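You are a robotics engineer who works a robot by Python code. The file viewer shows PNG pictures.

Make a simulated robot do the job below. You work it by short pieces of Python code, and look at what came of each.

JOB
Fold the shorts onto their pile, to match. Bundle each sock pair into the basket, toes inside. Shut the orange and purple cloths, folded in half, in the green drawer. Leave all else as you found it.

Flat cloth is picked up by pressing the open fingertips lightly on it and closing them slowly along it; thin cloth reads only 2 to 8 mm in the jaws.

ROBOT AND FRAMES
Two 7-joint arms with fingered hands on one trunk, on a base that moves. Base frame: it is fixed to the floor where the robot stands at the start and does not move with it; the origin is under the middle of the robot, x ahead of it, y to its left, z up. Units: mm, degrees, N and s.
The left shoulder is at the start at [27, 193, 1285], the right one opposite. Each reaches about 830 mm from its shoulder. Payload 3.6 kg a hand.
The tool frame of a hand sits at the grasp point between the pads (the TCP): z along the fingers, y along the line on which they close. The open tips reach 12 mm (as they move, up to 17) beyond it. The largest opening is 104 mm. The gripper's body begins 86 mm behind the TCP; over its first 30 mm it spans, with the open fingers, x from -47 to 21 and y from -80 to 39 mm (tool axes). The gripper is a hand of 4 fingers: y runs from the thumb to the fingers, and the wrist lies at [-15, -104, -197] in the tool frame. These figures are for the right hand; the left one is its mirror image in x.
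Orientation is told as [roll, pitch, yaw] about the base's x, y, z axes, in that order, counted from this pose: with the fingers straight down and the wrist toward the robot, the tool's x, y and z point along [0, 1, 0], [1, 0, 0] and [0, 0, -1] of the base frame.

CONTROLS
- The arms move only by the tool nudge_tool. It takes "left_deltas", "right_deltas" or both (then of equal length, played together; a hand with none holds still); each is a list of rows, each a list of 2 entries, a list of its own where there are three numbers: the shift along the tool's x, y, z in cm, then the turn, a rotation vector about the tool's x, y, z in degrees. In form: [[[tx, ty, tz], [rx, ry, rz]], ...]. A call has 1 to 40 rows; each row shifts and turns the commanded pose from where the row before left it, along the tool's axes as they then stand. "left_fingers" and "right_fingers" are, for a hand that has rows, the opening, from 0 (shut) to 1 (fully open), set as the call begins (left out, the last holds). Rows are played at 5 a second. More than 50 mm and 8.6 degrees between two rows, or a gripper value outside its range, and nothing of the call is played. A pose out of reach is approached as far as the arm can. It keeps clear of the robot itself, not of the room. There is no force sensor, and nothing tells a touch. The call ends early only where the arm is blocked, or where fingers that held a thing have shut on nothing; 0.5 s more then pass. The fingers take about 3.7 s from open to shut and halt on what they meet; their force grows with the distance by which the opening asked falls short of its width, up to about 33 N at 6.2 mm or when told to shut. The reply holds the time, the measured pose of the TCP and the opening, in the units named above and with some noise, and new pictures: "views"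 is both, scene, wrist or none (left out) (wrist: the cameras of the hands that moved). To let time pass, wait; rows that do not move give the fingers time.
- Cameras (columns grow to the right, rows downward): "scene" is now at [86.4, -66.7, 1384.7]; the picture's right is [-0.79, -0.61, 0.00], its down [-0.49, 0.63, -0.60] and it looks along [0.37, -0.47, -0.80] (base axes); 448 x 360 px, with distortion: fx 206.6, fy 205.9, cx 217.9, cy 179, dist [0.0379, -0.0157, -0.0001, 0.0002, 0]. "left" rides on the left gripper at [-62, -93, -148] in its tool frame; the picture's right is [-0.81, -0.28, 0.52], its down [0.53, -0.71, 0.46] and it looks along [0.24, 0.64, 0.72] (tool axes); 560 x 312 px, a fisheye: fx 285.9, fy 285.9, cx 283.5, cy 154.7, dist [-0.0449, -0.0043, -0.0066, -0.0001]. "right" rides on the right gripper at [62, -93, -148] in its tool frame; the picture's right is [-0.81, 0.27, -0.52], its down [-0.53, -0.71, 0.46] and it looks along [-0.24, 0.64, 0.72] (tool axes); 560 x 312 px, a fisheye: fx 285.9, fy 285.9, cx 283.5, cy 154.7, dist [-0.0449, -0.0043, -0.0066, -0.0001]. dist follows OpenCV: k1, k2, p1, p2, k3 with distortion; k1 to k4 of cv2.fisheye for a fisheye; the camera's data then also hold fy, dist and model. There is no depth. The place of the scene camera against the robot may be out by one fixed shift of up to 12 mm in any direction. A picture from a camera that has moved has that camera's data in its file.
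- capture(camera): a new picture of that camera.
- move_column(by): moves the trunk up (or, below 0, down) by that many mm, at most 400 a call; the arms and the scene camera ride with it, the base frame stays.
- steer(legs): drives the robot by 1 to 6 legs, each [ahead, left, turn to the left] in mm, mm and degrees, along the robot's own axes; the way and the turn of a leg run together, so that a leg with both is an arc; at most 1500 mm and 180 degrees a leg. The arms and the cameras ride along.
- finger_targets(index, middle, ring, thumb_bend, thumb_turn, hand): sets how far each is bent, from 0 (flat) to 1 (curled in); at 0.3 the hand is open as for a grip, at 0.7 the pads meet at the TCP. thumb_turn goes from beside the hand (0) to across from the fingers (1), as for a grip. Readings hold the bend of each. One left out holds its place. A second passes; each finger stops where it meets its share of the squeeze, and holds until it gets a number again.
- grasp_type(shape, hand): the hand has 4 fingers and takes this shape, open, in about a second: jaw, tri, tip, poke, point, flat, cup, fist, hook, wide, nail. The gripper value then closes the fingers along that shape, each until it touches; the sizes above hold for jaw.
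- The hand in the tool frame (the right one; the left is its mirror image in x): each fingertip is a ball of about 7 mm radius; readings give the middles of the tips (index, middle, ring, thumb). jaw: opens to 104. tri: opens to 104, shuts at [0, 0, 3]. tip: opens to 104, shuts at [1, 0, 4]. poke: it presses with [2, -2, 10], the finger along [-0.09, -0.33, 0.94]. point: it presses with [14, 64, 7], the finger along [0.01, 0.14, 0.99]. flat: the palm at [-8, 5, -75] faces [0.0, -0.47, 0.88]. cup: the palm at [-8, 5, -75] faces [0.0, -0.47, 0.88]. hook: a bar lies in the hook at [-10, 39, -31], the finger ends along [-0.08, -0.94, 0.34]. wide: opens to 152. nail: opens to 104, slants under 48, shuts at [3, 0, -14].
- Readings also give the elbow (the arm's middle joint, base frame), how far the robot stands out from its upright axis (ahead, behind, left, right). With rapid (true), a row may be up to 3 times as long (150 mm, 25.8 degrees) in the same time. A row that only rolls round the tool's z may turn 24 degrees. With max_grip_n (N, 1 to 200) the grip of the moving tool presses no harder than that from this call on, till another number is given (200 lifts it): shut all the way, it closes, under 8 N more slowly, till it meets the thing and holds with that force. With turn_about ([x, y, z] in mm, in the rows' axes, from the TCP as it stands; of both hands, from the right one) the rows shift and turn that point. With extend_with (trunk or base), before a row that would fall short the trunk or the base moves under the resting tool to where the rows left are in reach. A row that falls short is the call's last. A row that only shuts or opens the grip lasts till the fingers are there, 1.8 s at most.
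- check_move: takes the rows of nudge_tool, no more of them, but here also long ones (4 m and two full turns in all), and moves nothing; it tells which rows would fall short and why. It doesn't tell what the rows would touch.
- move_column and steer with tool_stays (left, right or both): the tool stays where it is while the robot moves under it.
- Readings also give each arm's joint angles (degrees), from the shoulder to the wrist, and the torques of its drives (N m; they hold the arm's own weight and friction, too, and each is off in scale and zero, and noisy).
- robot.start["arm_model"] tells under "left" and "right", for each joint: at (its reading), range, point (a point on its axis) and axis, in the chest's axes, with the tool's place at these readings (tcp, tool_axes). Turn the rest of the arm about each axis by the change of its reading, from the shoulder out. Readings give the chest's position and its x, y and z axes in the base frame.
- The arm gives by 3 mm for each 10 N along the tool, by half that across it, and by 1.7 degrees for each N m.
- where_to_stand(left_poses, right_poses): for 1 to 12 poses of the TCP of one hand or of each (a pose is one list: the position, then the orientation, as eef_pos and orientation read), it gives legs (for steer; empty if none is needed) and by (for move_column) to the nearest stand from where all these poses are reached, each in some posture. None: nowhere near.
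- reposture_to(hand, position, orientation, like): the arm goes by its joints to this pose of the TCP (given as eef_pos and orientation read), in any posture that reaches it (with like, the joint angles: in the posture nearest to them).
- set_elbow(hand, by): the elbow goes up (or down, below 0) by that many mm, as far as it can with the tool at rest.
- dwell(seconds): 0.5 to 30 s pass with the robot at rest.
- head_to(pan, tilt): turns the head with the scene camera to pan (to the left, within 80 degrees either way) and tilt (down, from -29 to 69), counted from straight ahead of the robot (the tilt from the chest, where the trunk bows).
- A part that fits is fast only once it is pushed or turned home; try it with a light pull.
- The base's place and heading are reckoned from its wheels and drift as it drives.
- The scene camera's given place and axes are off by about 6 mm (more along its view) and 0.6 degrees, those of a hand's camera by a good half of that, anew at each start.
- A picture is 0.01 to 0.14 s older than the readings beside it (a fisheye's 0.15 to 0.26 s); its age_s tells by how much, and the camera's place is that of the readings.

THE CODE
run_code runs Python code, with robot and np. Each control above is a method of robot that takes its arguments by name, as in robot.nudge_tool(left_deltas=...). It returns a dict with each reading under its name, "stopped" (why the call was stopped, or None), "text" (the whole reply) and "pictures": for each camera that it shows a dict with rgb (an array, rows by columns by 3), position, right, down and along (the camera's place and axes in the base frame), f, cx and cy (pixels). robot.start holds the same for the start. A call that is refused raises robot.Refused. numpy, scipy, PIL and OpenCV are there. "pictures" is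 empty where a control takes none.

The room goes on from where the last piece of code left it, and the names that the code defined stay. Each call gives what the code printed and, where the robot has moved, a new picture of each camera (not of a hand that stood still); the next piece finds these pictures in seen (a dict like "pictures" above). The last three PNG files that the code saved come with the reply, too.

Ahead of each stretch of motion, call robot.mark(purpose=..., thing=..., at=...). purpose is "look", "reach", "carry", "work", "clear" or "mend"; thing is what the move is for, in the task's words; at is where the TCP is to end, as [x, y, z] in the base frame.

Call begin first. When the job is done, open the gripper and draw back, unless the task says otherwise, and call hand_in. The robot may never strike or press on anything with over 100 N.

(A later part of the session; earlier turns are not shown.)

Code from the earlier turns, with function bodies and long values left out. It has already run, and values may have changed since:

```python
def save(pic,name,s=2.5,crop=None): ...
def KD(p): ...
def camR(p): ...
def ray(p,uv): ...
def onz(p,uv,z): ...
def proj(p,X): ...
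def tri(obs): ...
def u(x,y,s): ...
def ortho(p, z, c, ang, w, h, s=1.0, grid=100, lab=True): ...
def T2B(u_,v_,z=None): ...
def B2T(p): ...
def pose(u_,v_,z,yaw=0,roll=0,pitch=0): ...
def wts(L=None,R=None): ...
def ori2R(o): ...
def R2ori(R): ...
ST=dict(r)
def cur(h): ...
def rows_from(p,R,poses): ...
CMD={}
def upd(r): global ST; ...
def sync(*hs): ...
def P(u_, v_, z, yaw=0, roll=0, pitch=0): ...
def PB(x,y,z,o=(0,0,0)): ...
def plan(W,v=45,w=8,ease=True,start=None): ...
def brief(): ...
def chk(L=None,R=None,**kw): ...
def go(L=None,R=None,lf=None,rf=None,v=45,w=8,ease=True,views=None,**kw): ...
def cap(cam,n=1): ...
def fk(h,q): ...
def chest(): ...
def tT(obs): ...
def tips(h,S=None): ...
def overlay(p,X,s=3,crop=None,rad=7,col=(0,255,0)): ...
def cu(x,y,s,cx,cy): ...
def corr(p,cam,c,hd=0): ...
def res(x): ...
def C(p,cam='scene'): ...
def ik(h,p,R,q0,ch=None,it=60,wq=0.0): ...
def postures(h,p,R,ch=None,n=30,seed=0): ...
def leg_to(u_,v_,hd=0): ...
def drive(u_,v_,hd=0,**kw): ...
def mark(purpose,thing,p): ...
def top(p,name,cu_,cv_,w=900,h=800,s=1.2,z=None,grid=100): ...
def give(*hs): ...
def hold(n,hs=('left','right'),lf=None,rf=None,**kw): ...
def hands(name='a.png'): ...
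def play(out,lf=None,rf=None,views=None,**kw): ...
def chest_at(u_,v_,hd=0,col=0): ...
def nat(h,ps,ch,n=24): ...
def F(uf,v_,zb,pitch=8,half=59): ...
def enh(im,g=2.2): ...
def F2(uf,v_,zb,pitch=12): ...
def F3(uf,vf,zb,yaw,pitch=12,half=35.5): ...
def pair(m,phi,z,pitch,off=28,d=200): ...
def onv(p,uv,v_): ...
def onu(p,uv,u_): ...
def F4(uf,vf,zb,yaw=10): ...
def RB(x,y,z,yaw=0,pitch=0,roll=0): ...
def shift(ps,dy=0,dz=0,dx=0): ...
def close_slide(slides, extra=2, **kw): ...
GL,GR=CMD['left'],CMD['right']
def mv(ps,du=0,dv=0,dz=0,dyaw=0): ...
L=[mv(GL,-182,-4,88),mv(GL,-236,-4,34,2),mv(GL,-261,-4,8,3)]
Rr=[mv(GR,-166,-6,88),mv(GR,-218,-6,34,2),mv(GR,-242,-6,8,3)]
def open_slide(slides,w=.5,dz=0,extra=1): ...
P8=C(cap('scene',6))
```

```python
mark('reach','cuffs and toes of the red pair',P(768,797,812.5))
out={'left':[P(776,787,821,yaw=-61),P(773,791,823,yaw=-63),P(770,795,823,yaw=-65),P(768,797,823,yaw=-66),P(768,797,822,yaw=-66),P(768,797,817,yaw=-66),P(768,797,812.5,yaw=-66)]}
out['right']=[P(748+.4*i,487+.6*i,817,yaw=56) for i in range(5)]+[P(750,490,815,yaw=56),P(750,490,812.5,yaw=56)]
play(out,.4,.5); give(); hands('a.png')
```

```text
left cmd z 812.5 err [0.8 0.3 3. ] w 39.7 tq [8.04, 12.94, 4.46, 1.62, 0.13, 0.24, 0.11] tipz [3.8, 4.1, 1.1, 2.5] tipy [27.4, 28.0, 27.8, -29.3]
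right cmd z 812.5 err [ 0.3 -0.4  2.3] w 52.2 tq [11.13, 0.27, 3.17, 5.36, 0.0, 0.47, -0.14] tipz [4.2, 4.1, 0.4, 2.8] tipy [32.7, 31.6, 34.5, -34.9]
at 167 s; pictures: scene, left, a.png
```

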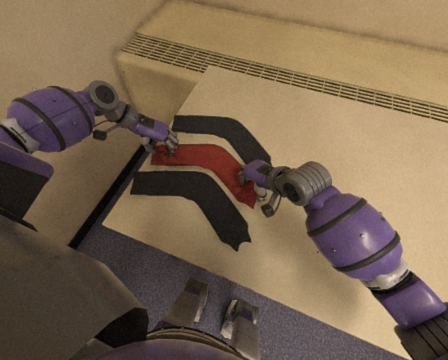

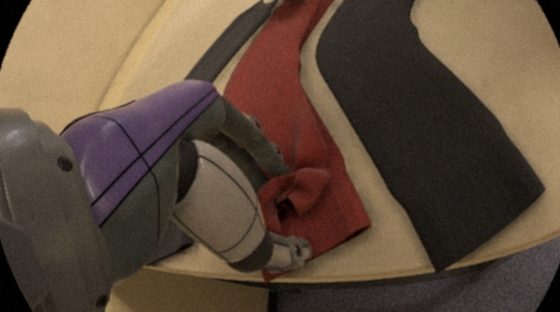

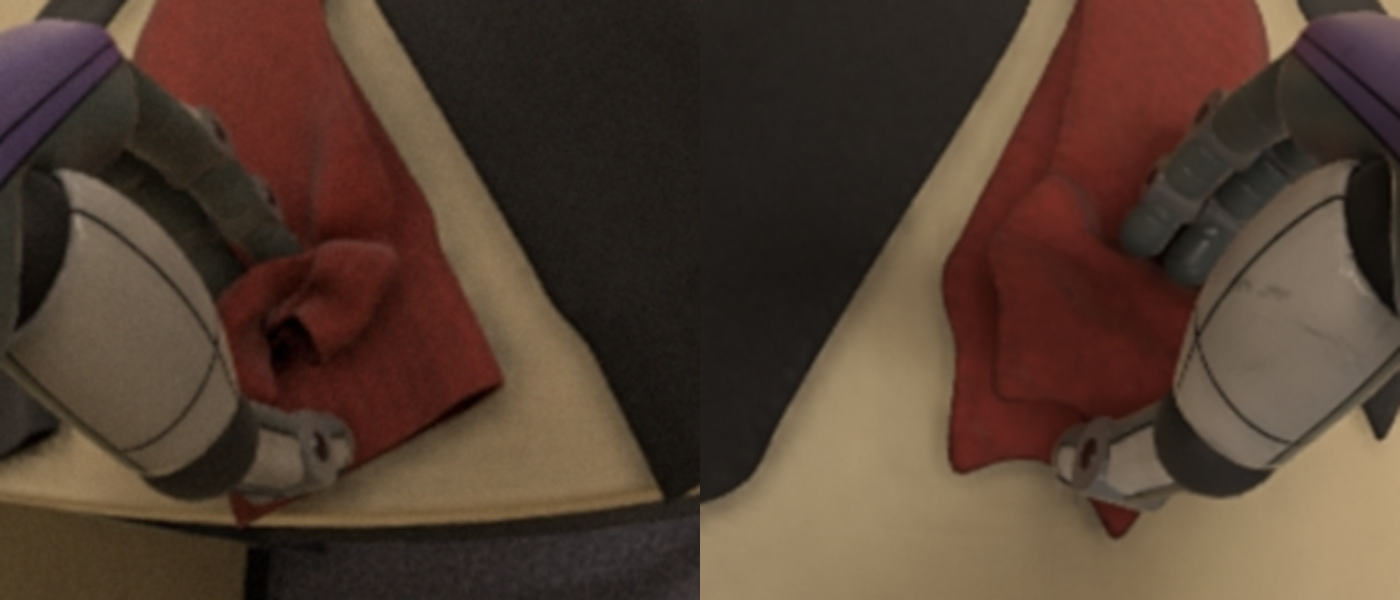

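```python
mark('work','pinch the red pair',CMD['right'])
close_slide({'left':17,'right':23}); give(); print(B2T(CMD['left'][0]),B2T(CMD['right'][0]))
lp=B2T(CMD['left'][0])
L=[P(lp[0],lp[1],818,yaw=-66,pitch=-6),P(lp[0],lp[1],822,yaw=-66,pitch=-14),P(lp[0],lp[1],823,yaw=-66,pitch=-18)]
Rr=[P(766,514,832,yaw=57),P(780,542,868,yaw=63),P(796,584,884,yaw=72)]
if chk(L+[L[-1]],Rr+[P(805,662,828,yaw=85)],v=16,w=5):
    mark('work','fold the red toes in',P(805,662,828))
    go(L,Rr,v=16,w=5); give()
P8=C(cap('scene',6)); save(enh(P8['rgb'],1.6),'c.png',7,crop=(130,110,300,250)); hands('b.png')
```

```text
left cmd z 812.5 err [0.9 1.5 3.3] w 0.0 tq [7.59, 11.16, 3.61, 1.71, 0.04, -0.04, 0.18] tipz [5.7, 3.5, 0.0, 3.9] tipy [4.9, 3.0, 0.0, -9.5]
right cmd z 812.5 err [-0.1  0.4  3. ] w 0.0 tq [11.37, 0.99, 3.06, 4.78, -0.38, 0.17, -0.11] tipz [5.3, 4.0, 0.7, 3.8] tipy [5.2, 4.2, 0.1, -10.2]
[774.91452293 781.46972722 812.5       ] [762.86143678 509.06786417 812.5       ]
15 rows: every row is in reach
left cmd z 823.0 err [0.6 1.6 1.5] w 0.0 tq [9.3, 12.44, 4.23, 3.16, 0.87, -0.04, 0.21] tipz [5.7, 4.5, 0.0, 3.9] tipy [4.9, 3.0, 0.0, -9.5]
right cmd z 884.0 err [0.5 0.2 0.7] w 0.0 tq [17.44, -2.52, 4.26, 6.54, 0.11, 0.67, -0.04] tipz [5.0, 4.2, 1.5, 2.9] tipy [4.8, 4.6, -0.9, -8.3]
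at 173 s; pictures: scene, right, left, c.png, b.png
```

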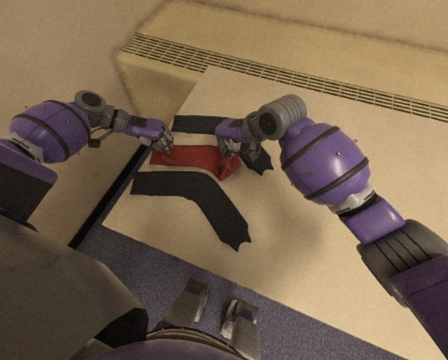

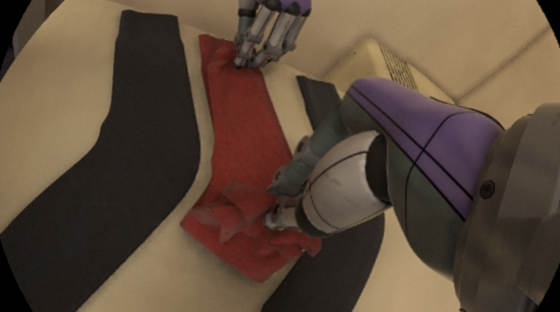

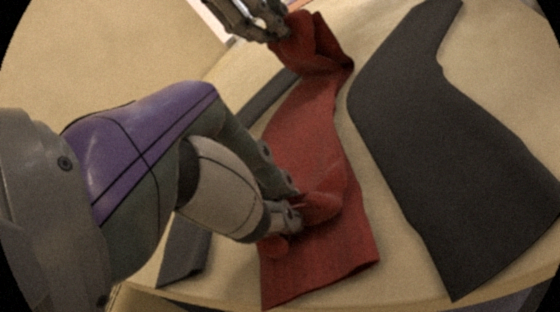

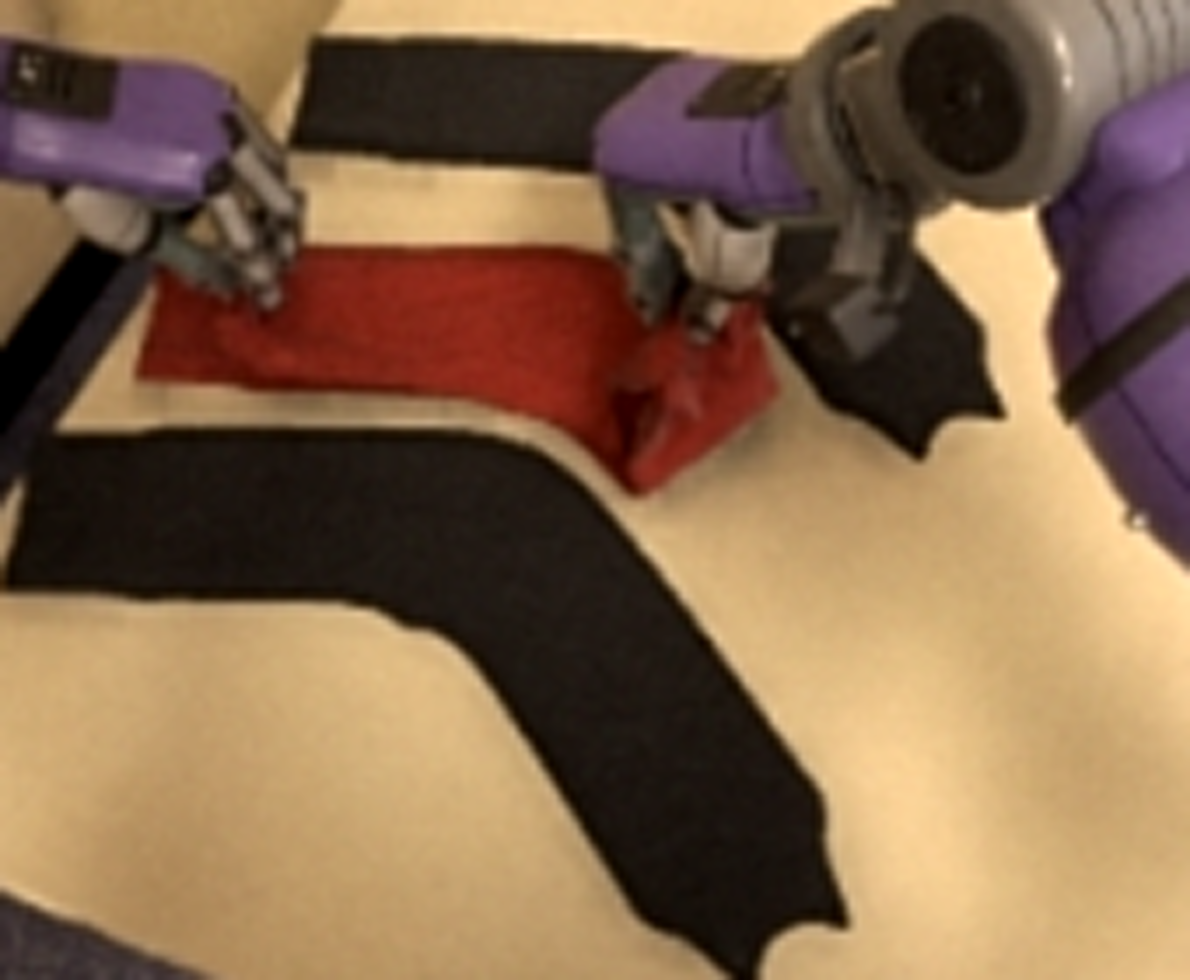

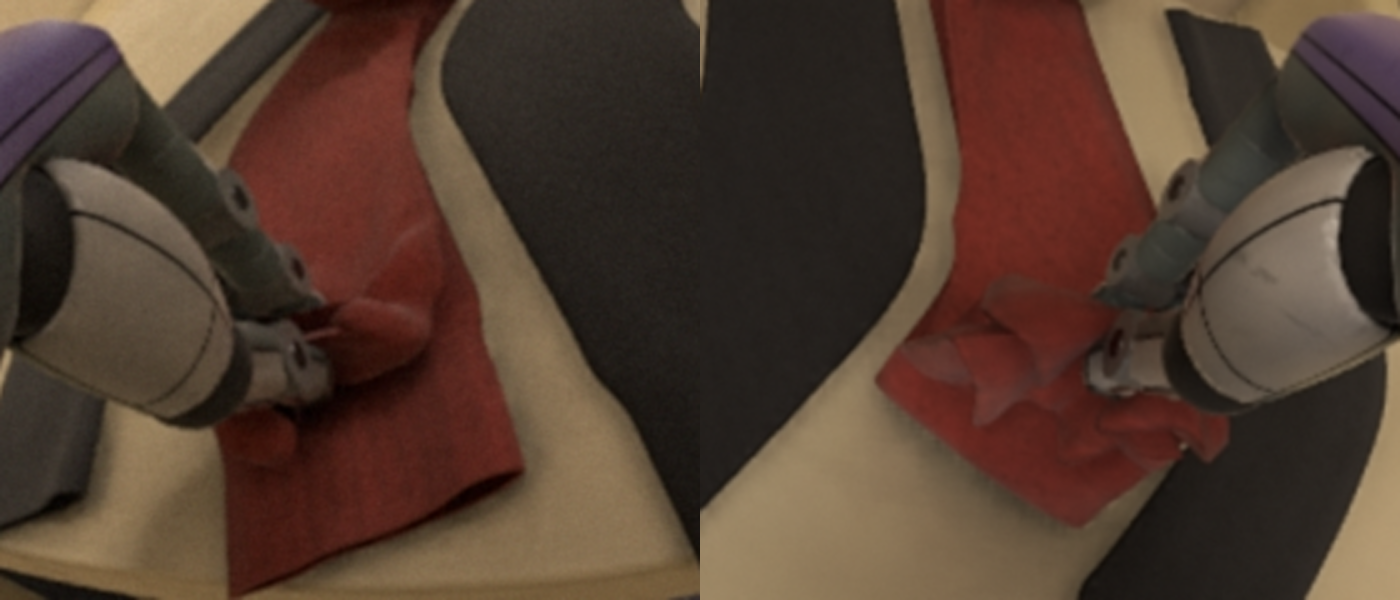

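```python
Rr=[P(802,625,872,yaw=79),P(806,655,845,yaw=84),P(807,666,826,yaw=85)]
if chk(R=Rr,v=14,w=5):
    go(R=Rr,v=14,w=5); give()
P8=C(cap('scene',6)); top(P8,'c.png',800,660,400,300,3,grid=50,z=808); hands('b.png')
```

```text
9 rows: every row is in reach
left cmd z 823.0 err [0.5 1.5 1. ] w 0.0 tq [9.26, 12.44, 4.39, 2.85, 0.79, -0.14, 0.15] tipz [5.7, 4.5, 0.0, 3.9] tipy [4.9, 3.0, 0.0, -9.5]
right cmd z 826.0 err [ 0.3 -0.3  0.8] w 0.0 tq [18.9, -4.66, 3.91, 4.61, 0.23, 0.41, -0.12] tipz [5.0, 4.2, 1.5, 3.9] tipy [4.8, 4.6, -0.9, -7.9]
at 178 s; pictures: scene, right, c.png, b.png
```

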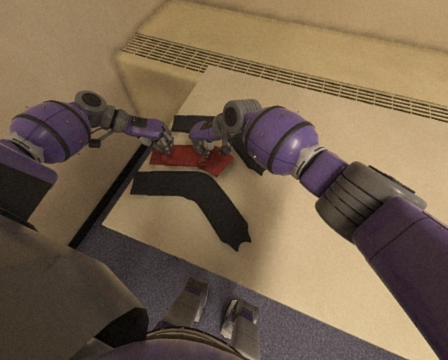

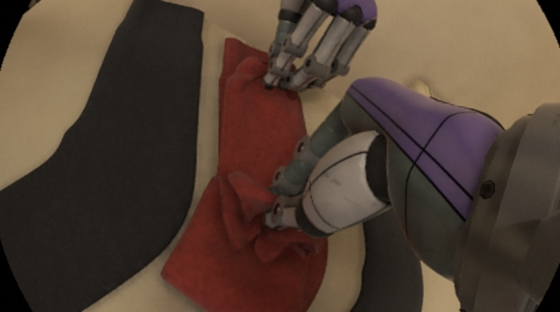

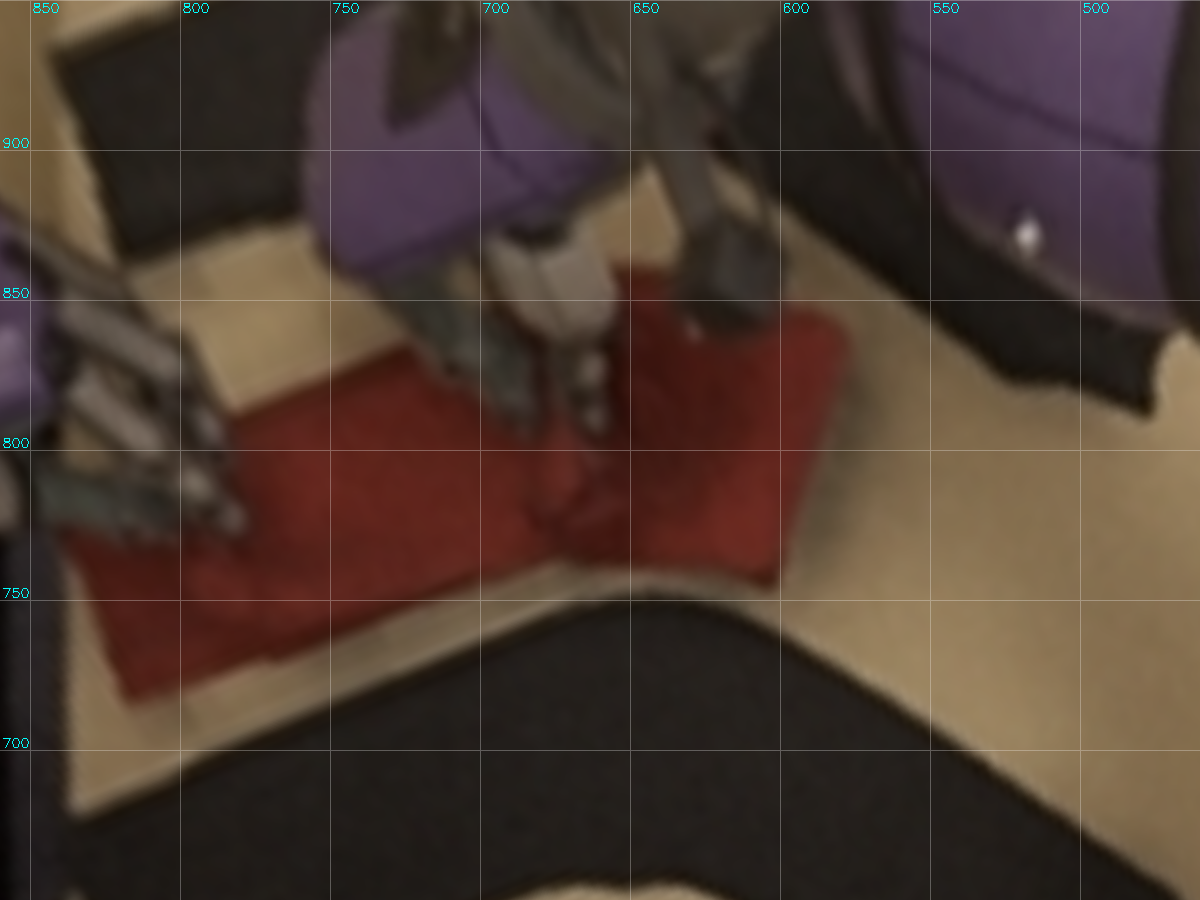

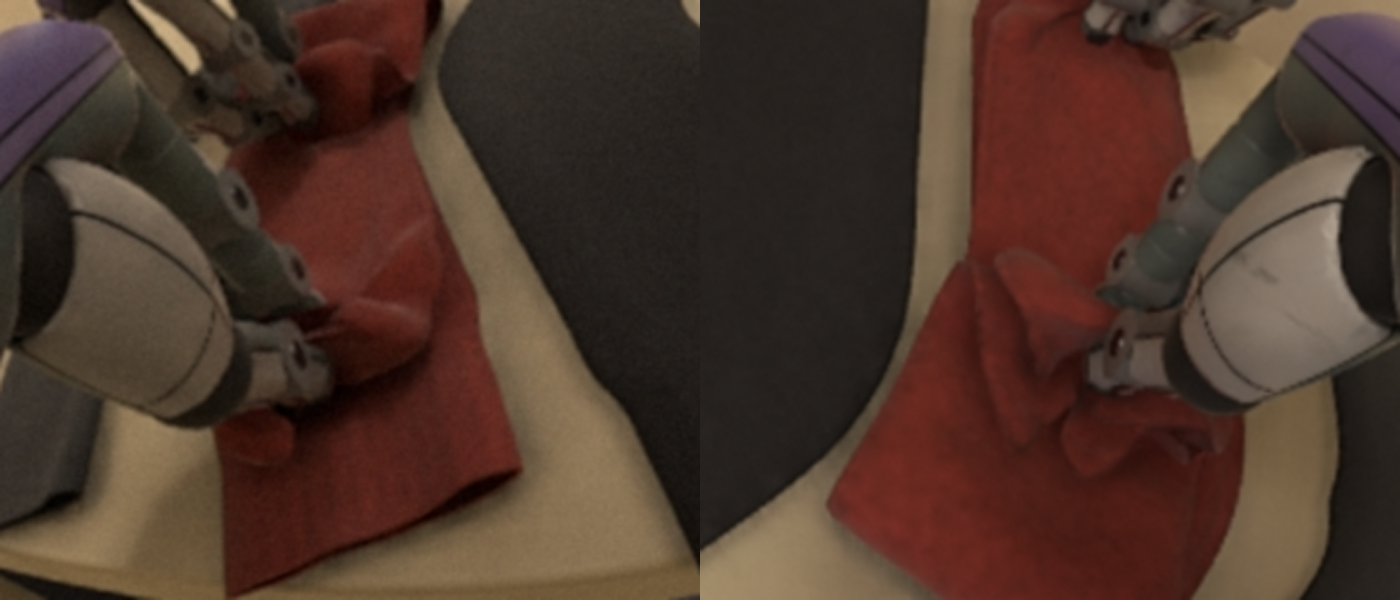

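```python
mark('clear','the red toes',P(770,540,900))
out={'right':[P(807,666,827+.6*i,yaw=85) for i in range(6)],
     'left':[P(775-1.3*(i+1),781.5+2.8*(i+1),823.5,yaw=-66,pitch=-18+2.2*(i+1)) for i in range(6)]}
play(out,.42,.3)
L=[P(766,799,822,yaw=-66,pitch=-4),P(766,799,817,yaw=-66,pitch=-4),P(766,799,812.5,yaw=-66,pitch=-4)]
Rr=[P(806,662,865,yaw=83),P(795,610,900,yaw=72),P(780,545,905,yaw=60)]
mark('reach','cuffs of the red pair',L[-1])
go(L,Rr,v=28); give()
P8=C(cap('scene',6)); top(P8,'c.png',800,700,400,300,3,grid=50,z=808); hands('b.png')
```

```text
left cmd z 812.5 err [1.1 1.3 2.5] w 43.9 tq [7.8, 12.74, 4.71, 2.42, 0.25, 0.21, 0.07] tipz [4.5, 3.8, 1.0, 2.1] tipy [29.2, 29.3, 29.3, -30.3]
right cmd z 905.0 err [-0.4 -0.6  0.9] w 33.4 tq [18.95, -0.11, 6.25, 4.07, -0.46, 0.52, -0.05] tipz [3.2, 3.8, -0.3, 2.6] tipy [22.5, 23.3, 23.5, -24.5]
at 182 s; pictures: scene, right, left, c.png, b.png
```

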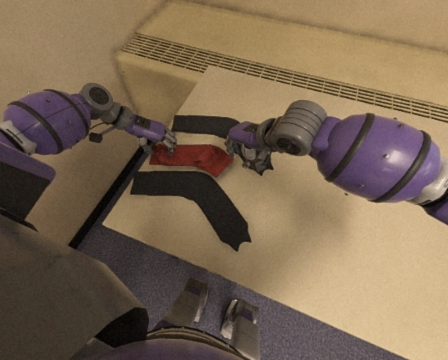

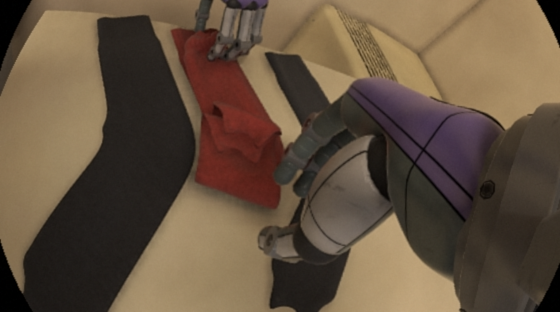

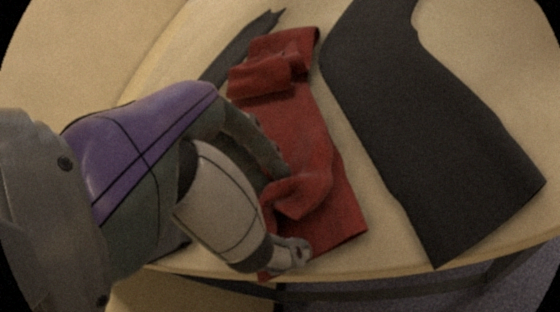

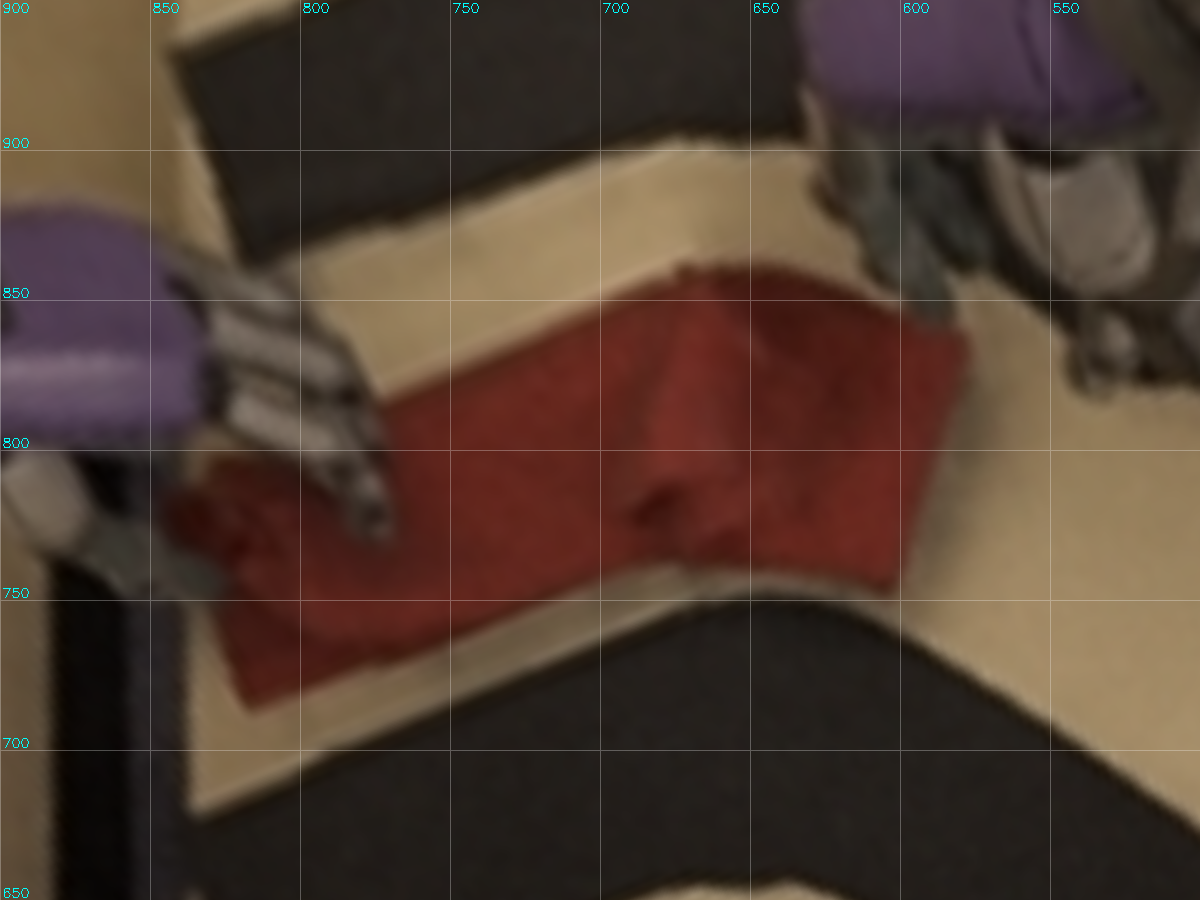

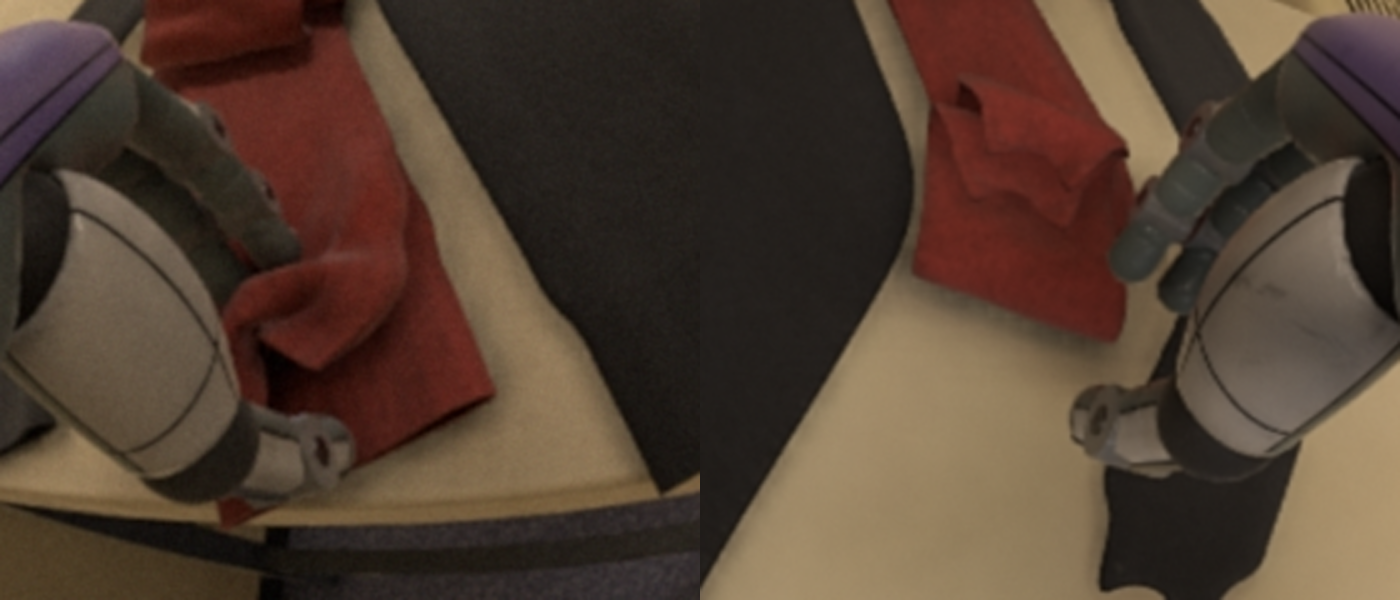

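```python
mark('work','fold the red cuffs over the toes',P(803,600,845))
close_slide({'left':19}); give('left'); lp=B2T(CMD['left'][0]); print(lp)
go(L=[P(lp[0]+2,lp[1]-4,828,yaw=-66,pitch=-2),P(lp[0]+8,lp[1]-20,858,yaw=-68,pitch=3)],v=14); give('left')
hands('b.png')
```

```text
left cmd z 812.5 err [1.  1.2 2.9] w 0.0 tq [7.01, 11.22, 3.15, 1.35, 0.01, 0.11, 0.19] tipz [3.2, 4.6, 1.3, 3.2] tipy [3.0, 3.3, 0.5, -14.4]
[773.72799622 781.6426363  812.5       ]
left cmd z 858.0 err [1.1 1.2 1.2] w 0.0 tq [10.34, 11.04, 5.73, 2.84, 0.48, 0.17, 0.29] tipz [5.5, 4.6, 1.3, 3.7] tipy [4.2, 3.3, 0.5, -13.3]
at 186 s; pictures: scene, left, b.png
```

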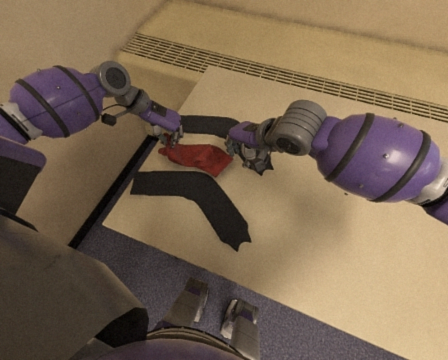

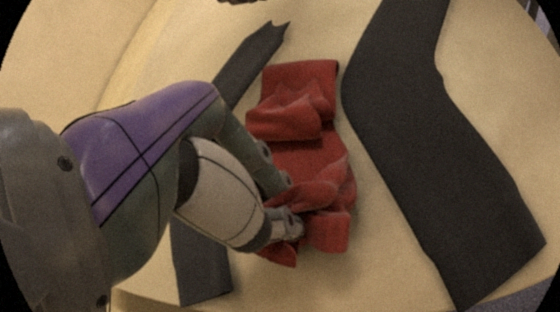

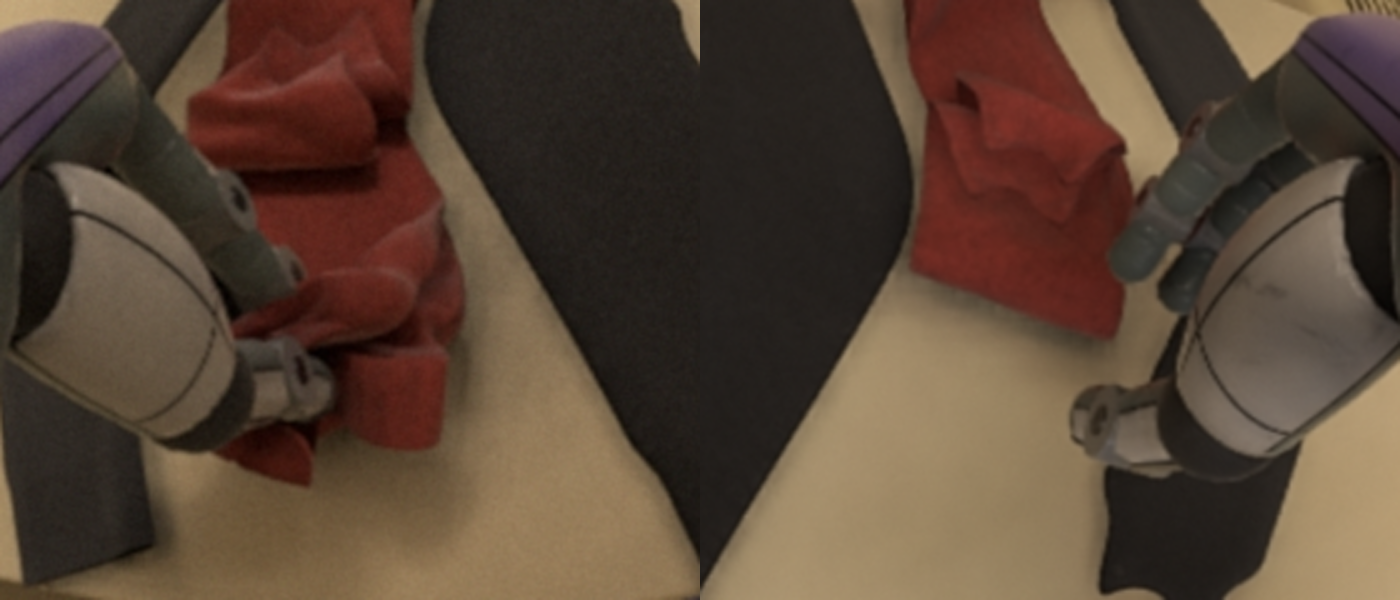

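```python
L=[P(797,718,902,yaw=-74,pitch=6),P(809,674,922,yaw=-84,pitch=8),P(809,634,900,yaw=-92,pitch=8),P(805,606,852,yaw=-95,pitch=5)]
Rr=[P(810,490,905,yaw=56),P(845,450,905,yaw=53),P(855,440,905,yaw=53),P(857,438,905,yaw=53)]
if chk(L,Rr,v=18,w=5):
    go(L,Rr,rf=.45,v=18,w=5); give()
P8=C(cap('scene',6)); save(enh(P8['rgb'],1.6),'c.png',8,crop=(140,110,280,220)); hands('b.png')
save(enh(cap('right',6)['rgb'],1.8),'a.png',5,crop=(40,0,280,200))
```

```text
14 rows: every row is in reach
left cmd z 852.0 err [0.2 1.2 0.5] w 0.0 tq [12.81, 4.54, 4.79, 4.76, 0.42, 0.21, 0.23] tipz [5.1, 4.9, 0.2, 2.6] tipy [5.0, 1.9, -0.1, -12.1]
right cmd z 905.0 err [ 0.3 -0.7  0.7] w 46.9 tq [20.33, 1.54, 6.3, 3.41, -0.17, 0.66, -0.06] tipz [2.7, 4.5, -0.6, 2.8] tipy [29.7, 30.6, 30.1, -30.5]
at 189 s; pictures: scene, right, left, c.png, b.png, a.png
```

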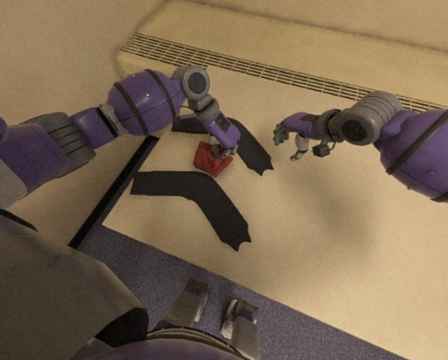

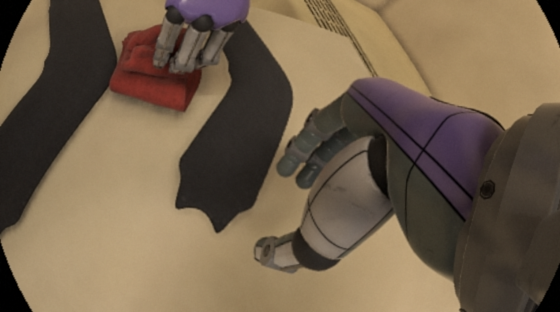

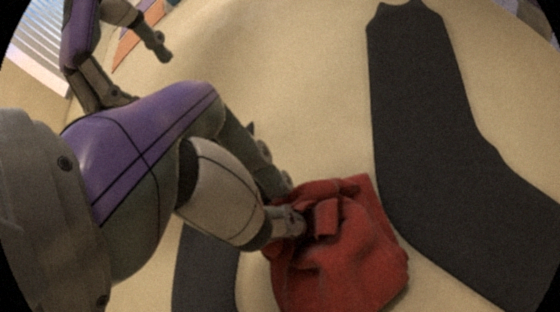

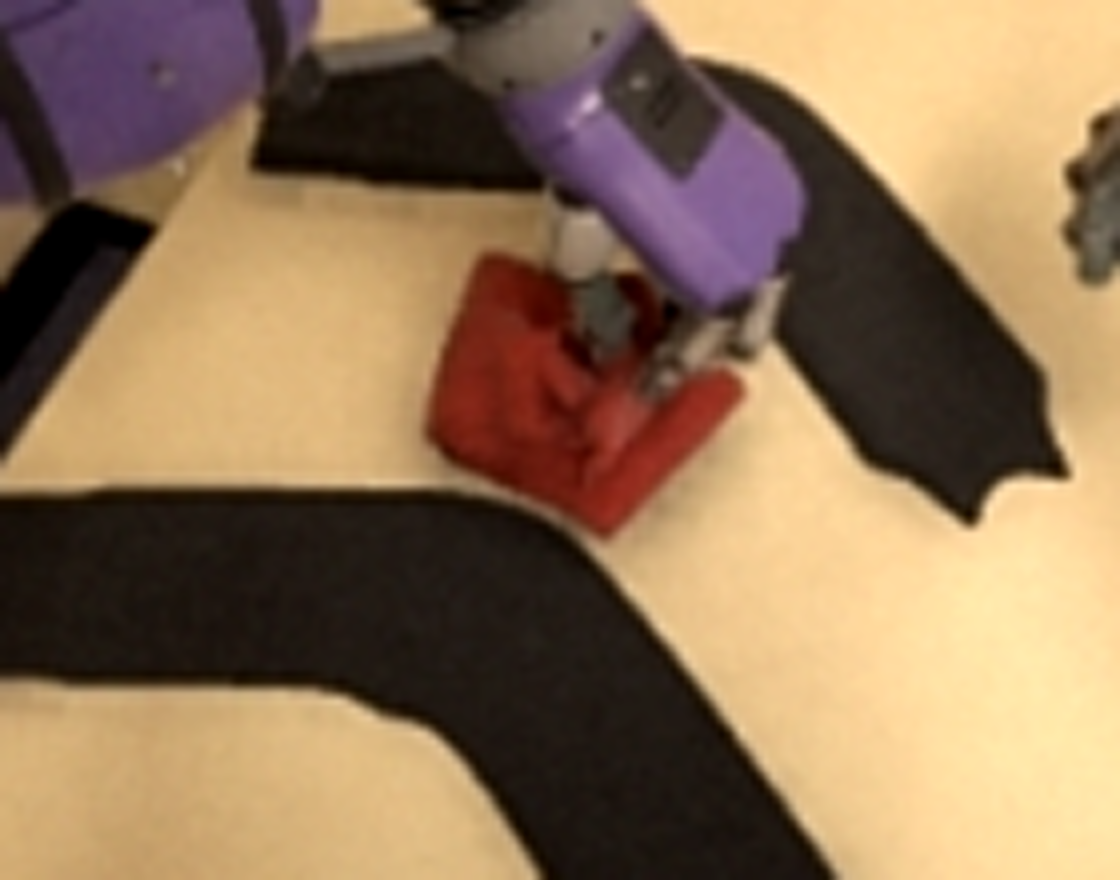

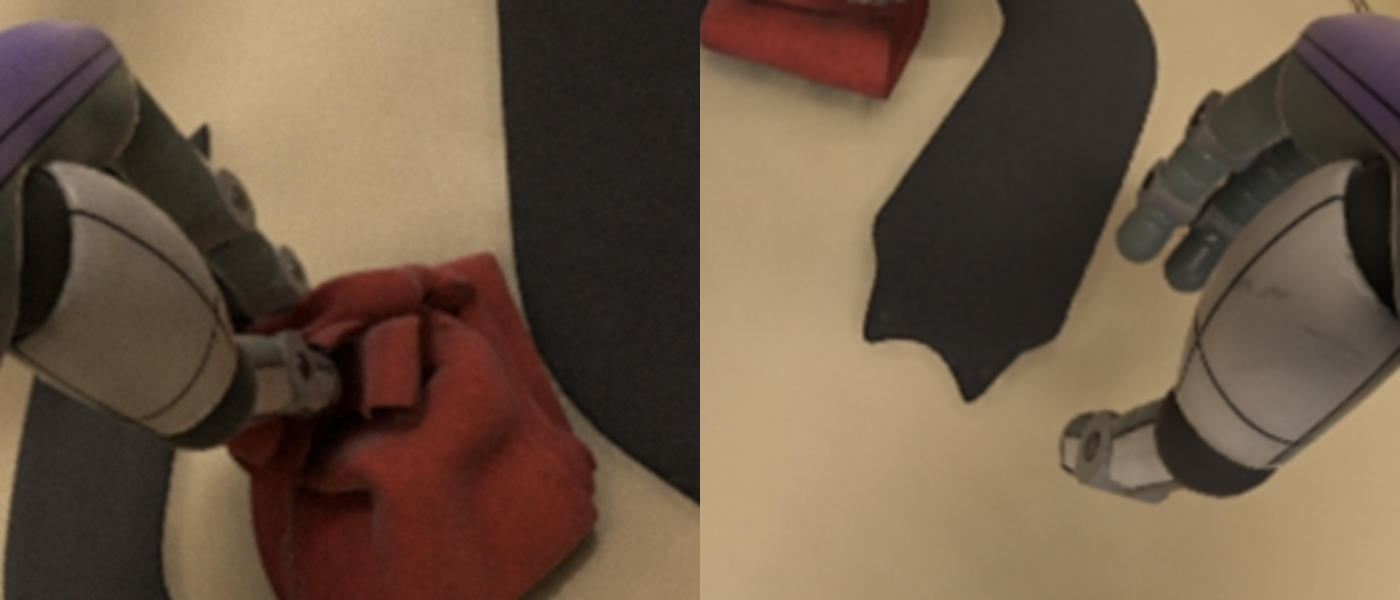

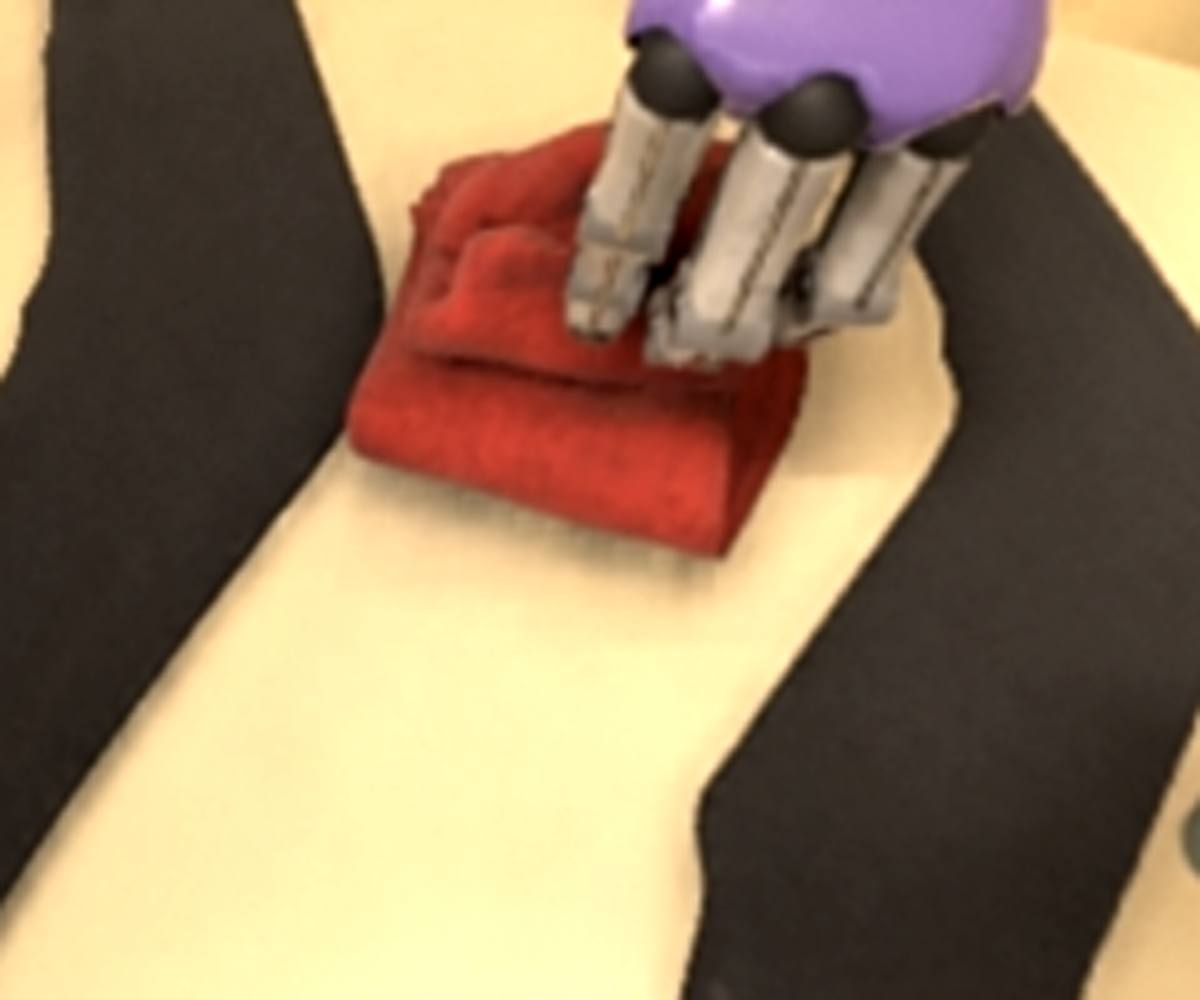

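```python
go(L=[P(807,602,832,yaw=-95,pitch=2)],v=8); give('left')
mark('clear','the red bundle',P(900,780,900))
play({'left':[P(807,602-.8*i,833+1.2*i,yaw=-95,pitch=2) for i in range(6)]},.3)
L=[P(807,598,885,yaw=-93),P(850,690,910,yaw=-70),P(900,785,880,yaw=-52)]
Rr=[P(858,445,903,yaw=53),P(860,465,895,yaw=53),P(862,488,880,yaw=53)]
if chk(L+[P(912,797,811.5,yaw=-52)],Rr+[P(862,495,811.5,yaw=53)],v=30):
    mark('reach','the far dark sock',L[-1])
    go(L,Rr,v=[20,34,34]); give()
P8=C(cap('scene',6)); top(P8,'c.png',780,640,520,480,2.2,grid=50)
save(enh(cap('right',6)['rgb'],1.8),'a.png',5,crop=(0,0,240,200)); save(enh(cap('left',6)['rgb'],1.8),'b.png',4,crop=(260,0,560,312))
```

```text
left cmd z 832.0 err [0.4 1.6 1.2] w 0.0 tq [12.9, 3.88, 4.24, 3.9, 0.42, 0.17, 0.1] tipz [5.1, 4.9, 0.2, 2.6] tipy [5.0, 1.9, -0.1, -12.1]
13 rows: every row is in reach
left cmd z 880.0 err [0.6 1.5 0.8] w 33.8 tq [14.29, 9.08, 4.27, 4.43, 0.48, 0.23, 0.06] tipz [4.3, 4.6, -0.5, 2.9] tipy [22.4, 22.9, 22.8, -24.5]
right cmd z 880.0 err [ 0.3 -0.1  0.6] w 46.9 tq [21.19, 0.95, 6.17, 3.75, -0.26, 0.68, -0.06] tipz [2.7, 4.5, -0.6, 2.8] tipy [29.7, 30.6, 30.1, -30.5]
at 195 s; pictures: scene, right, left, c.png, a.png, b.png
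```

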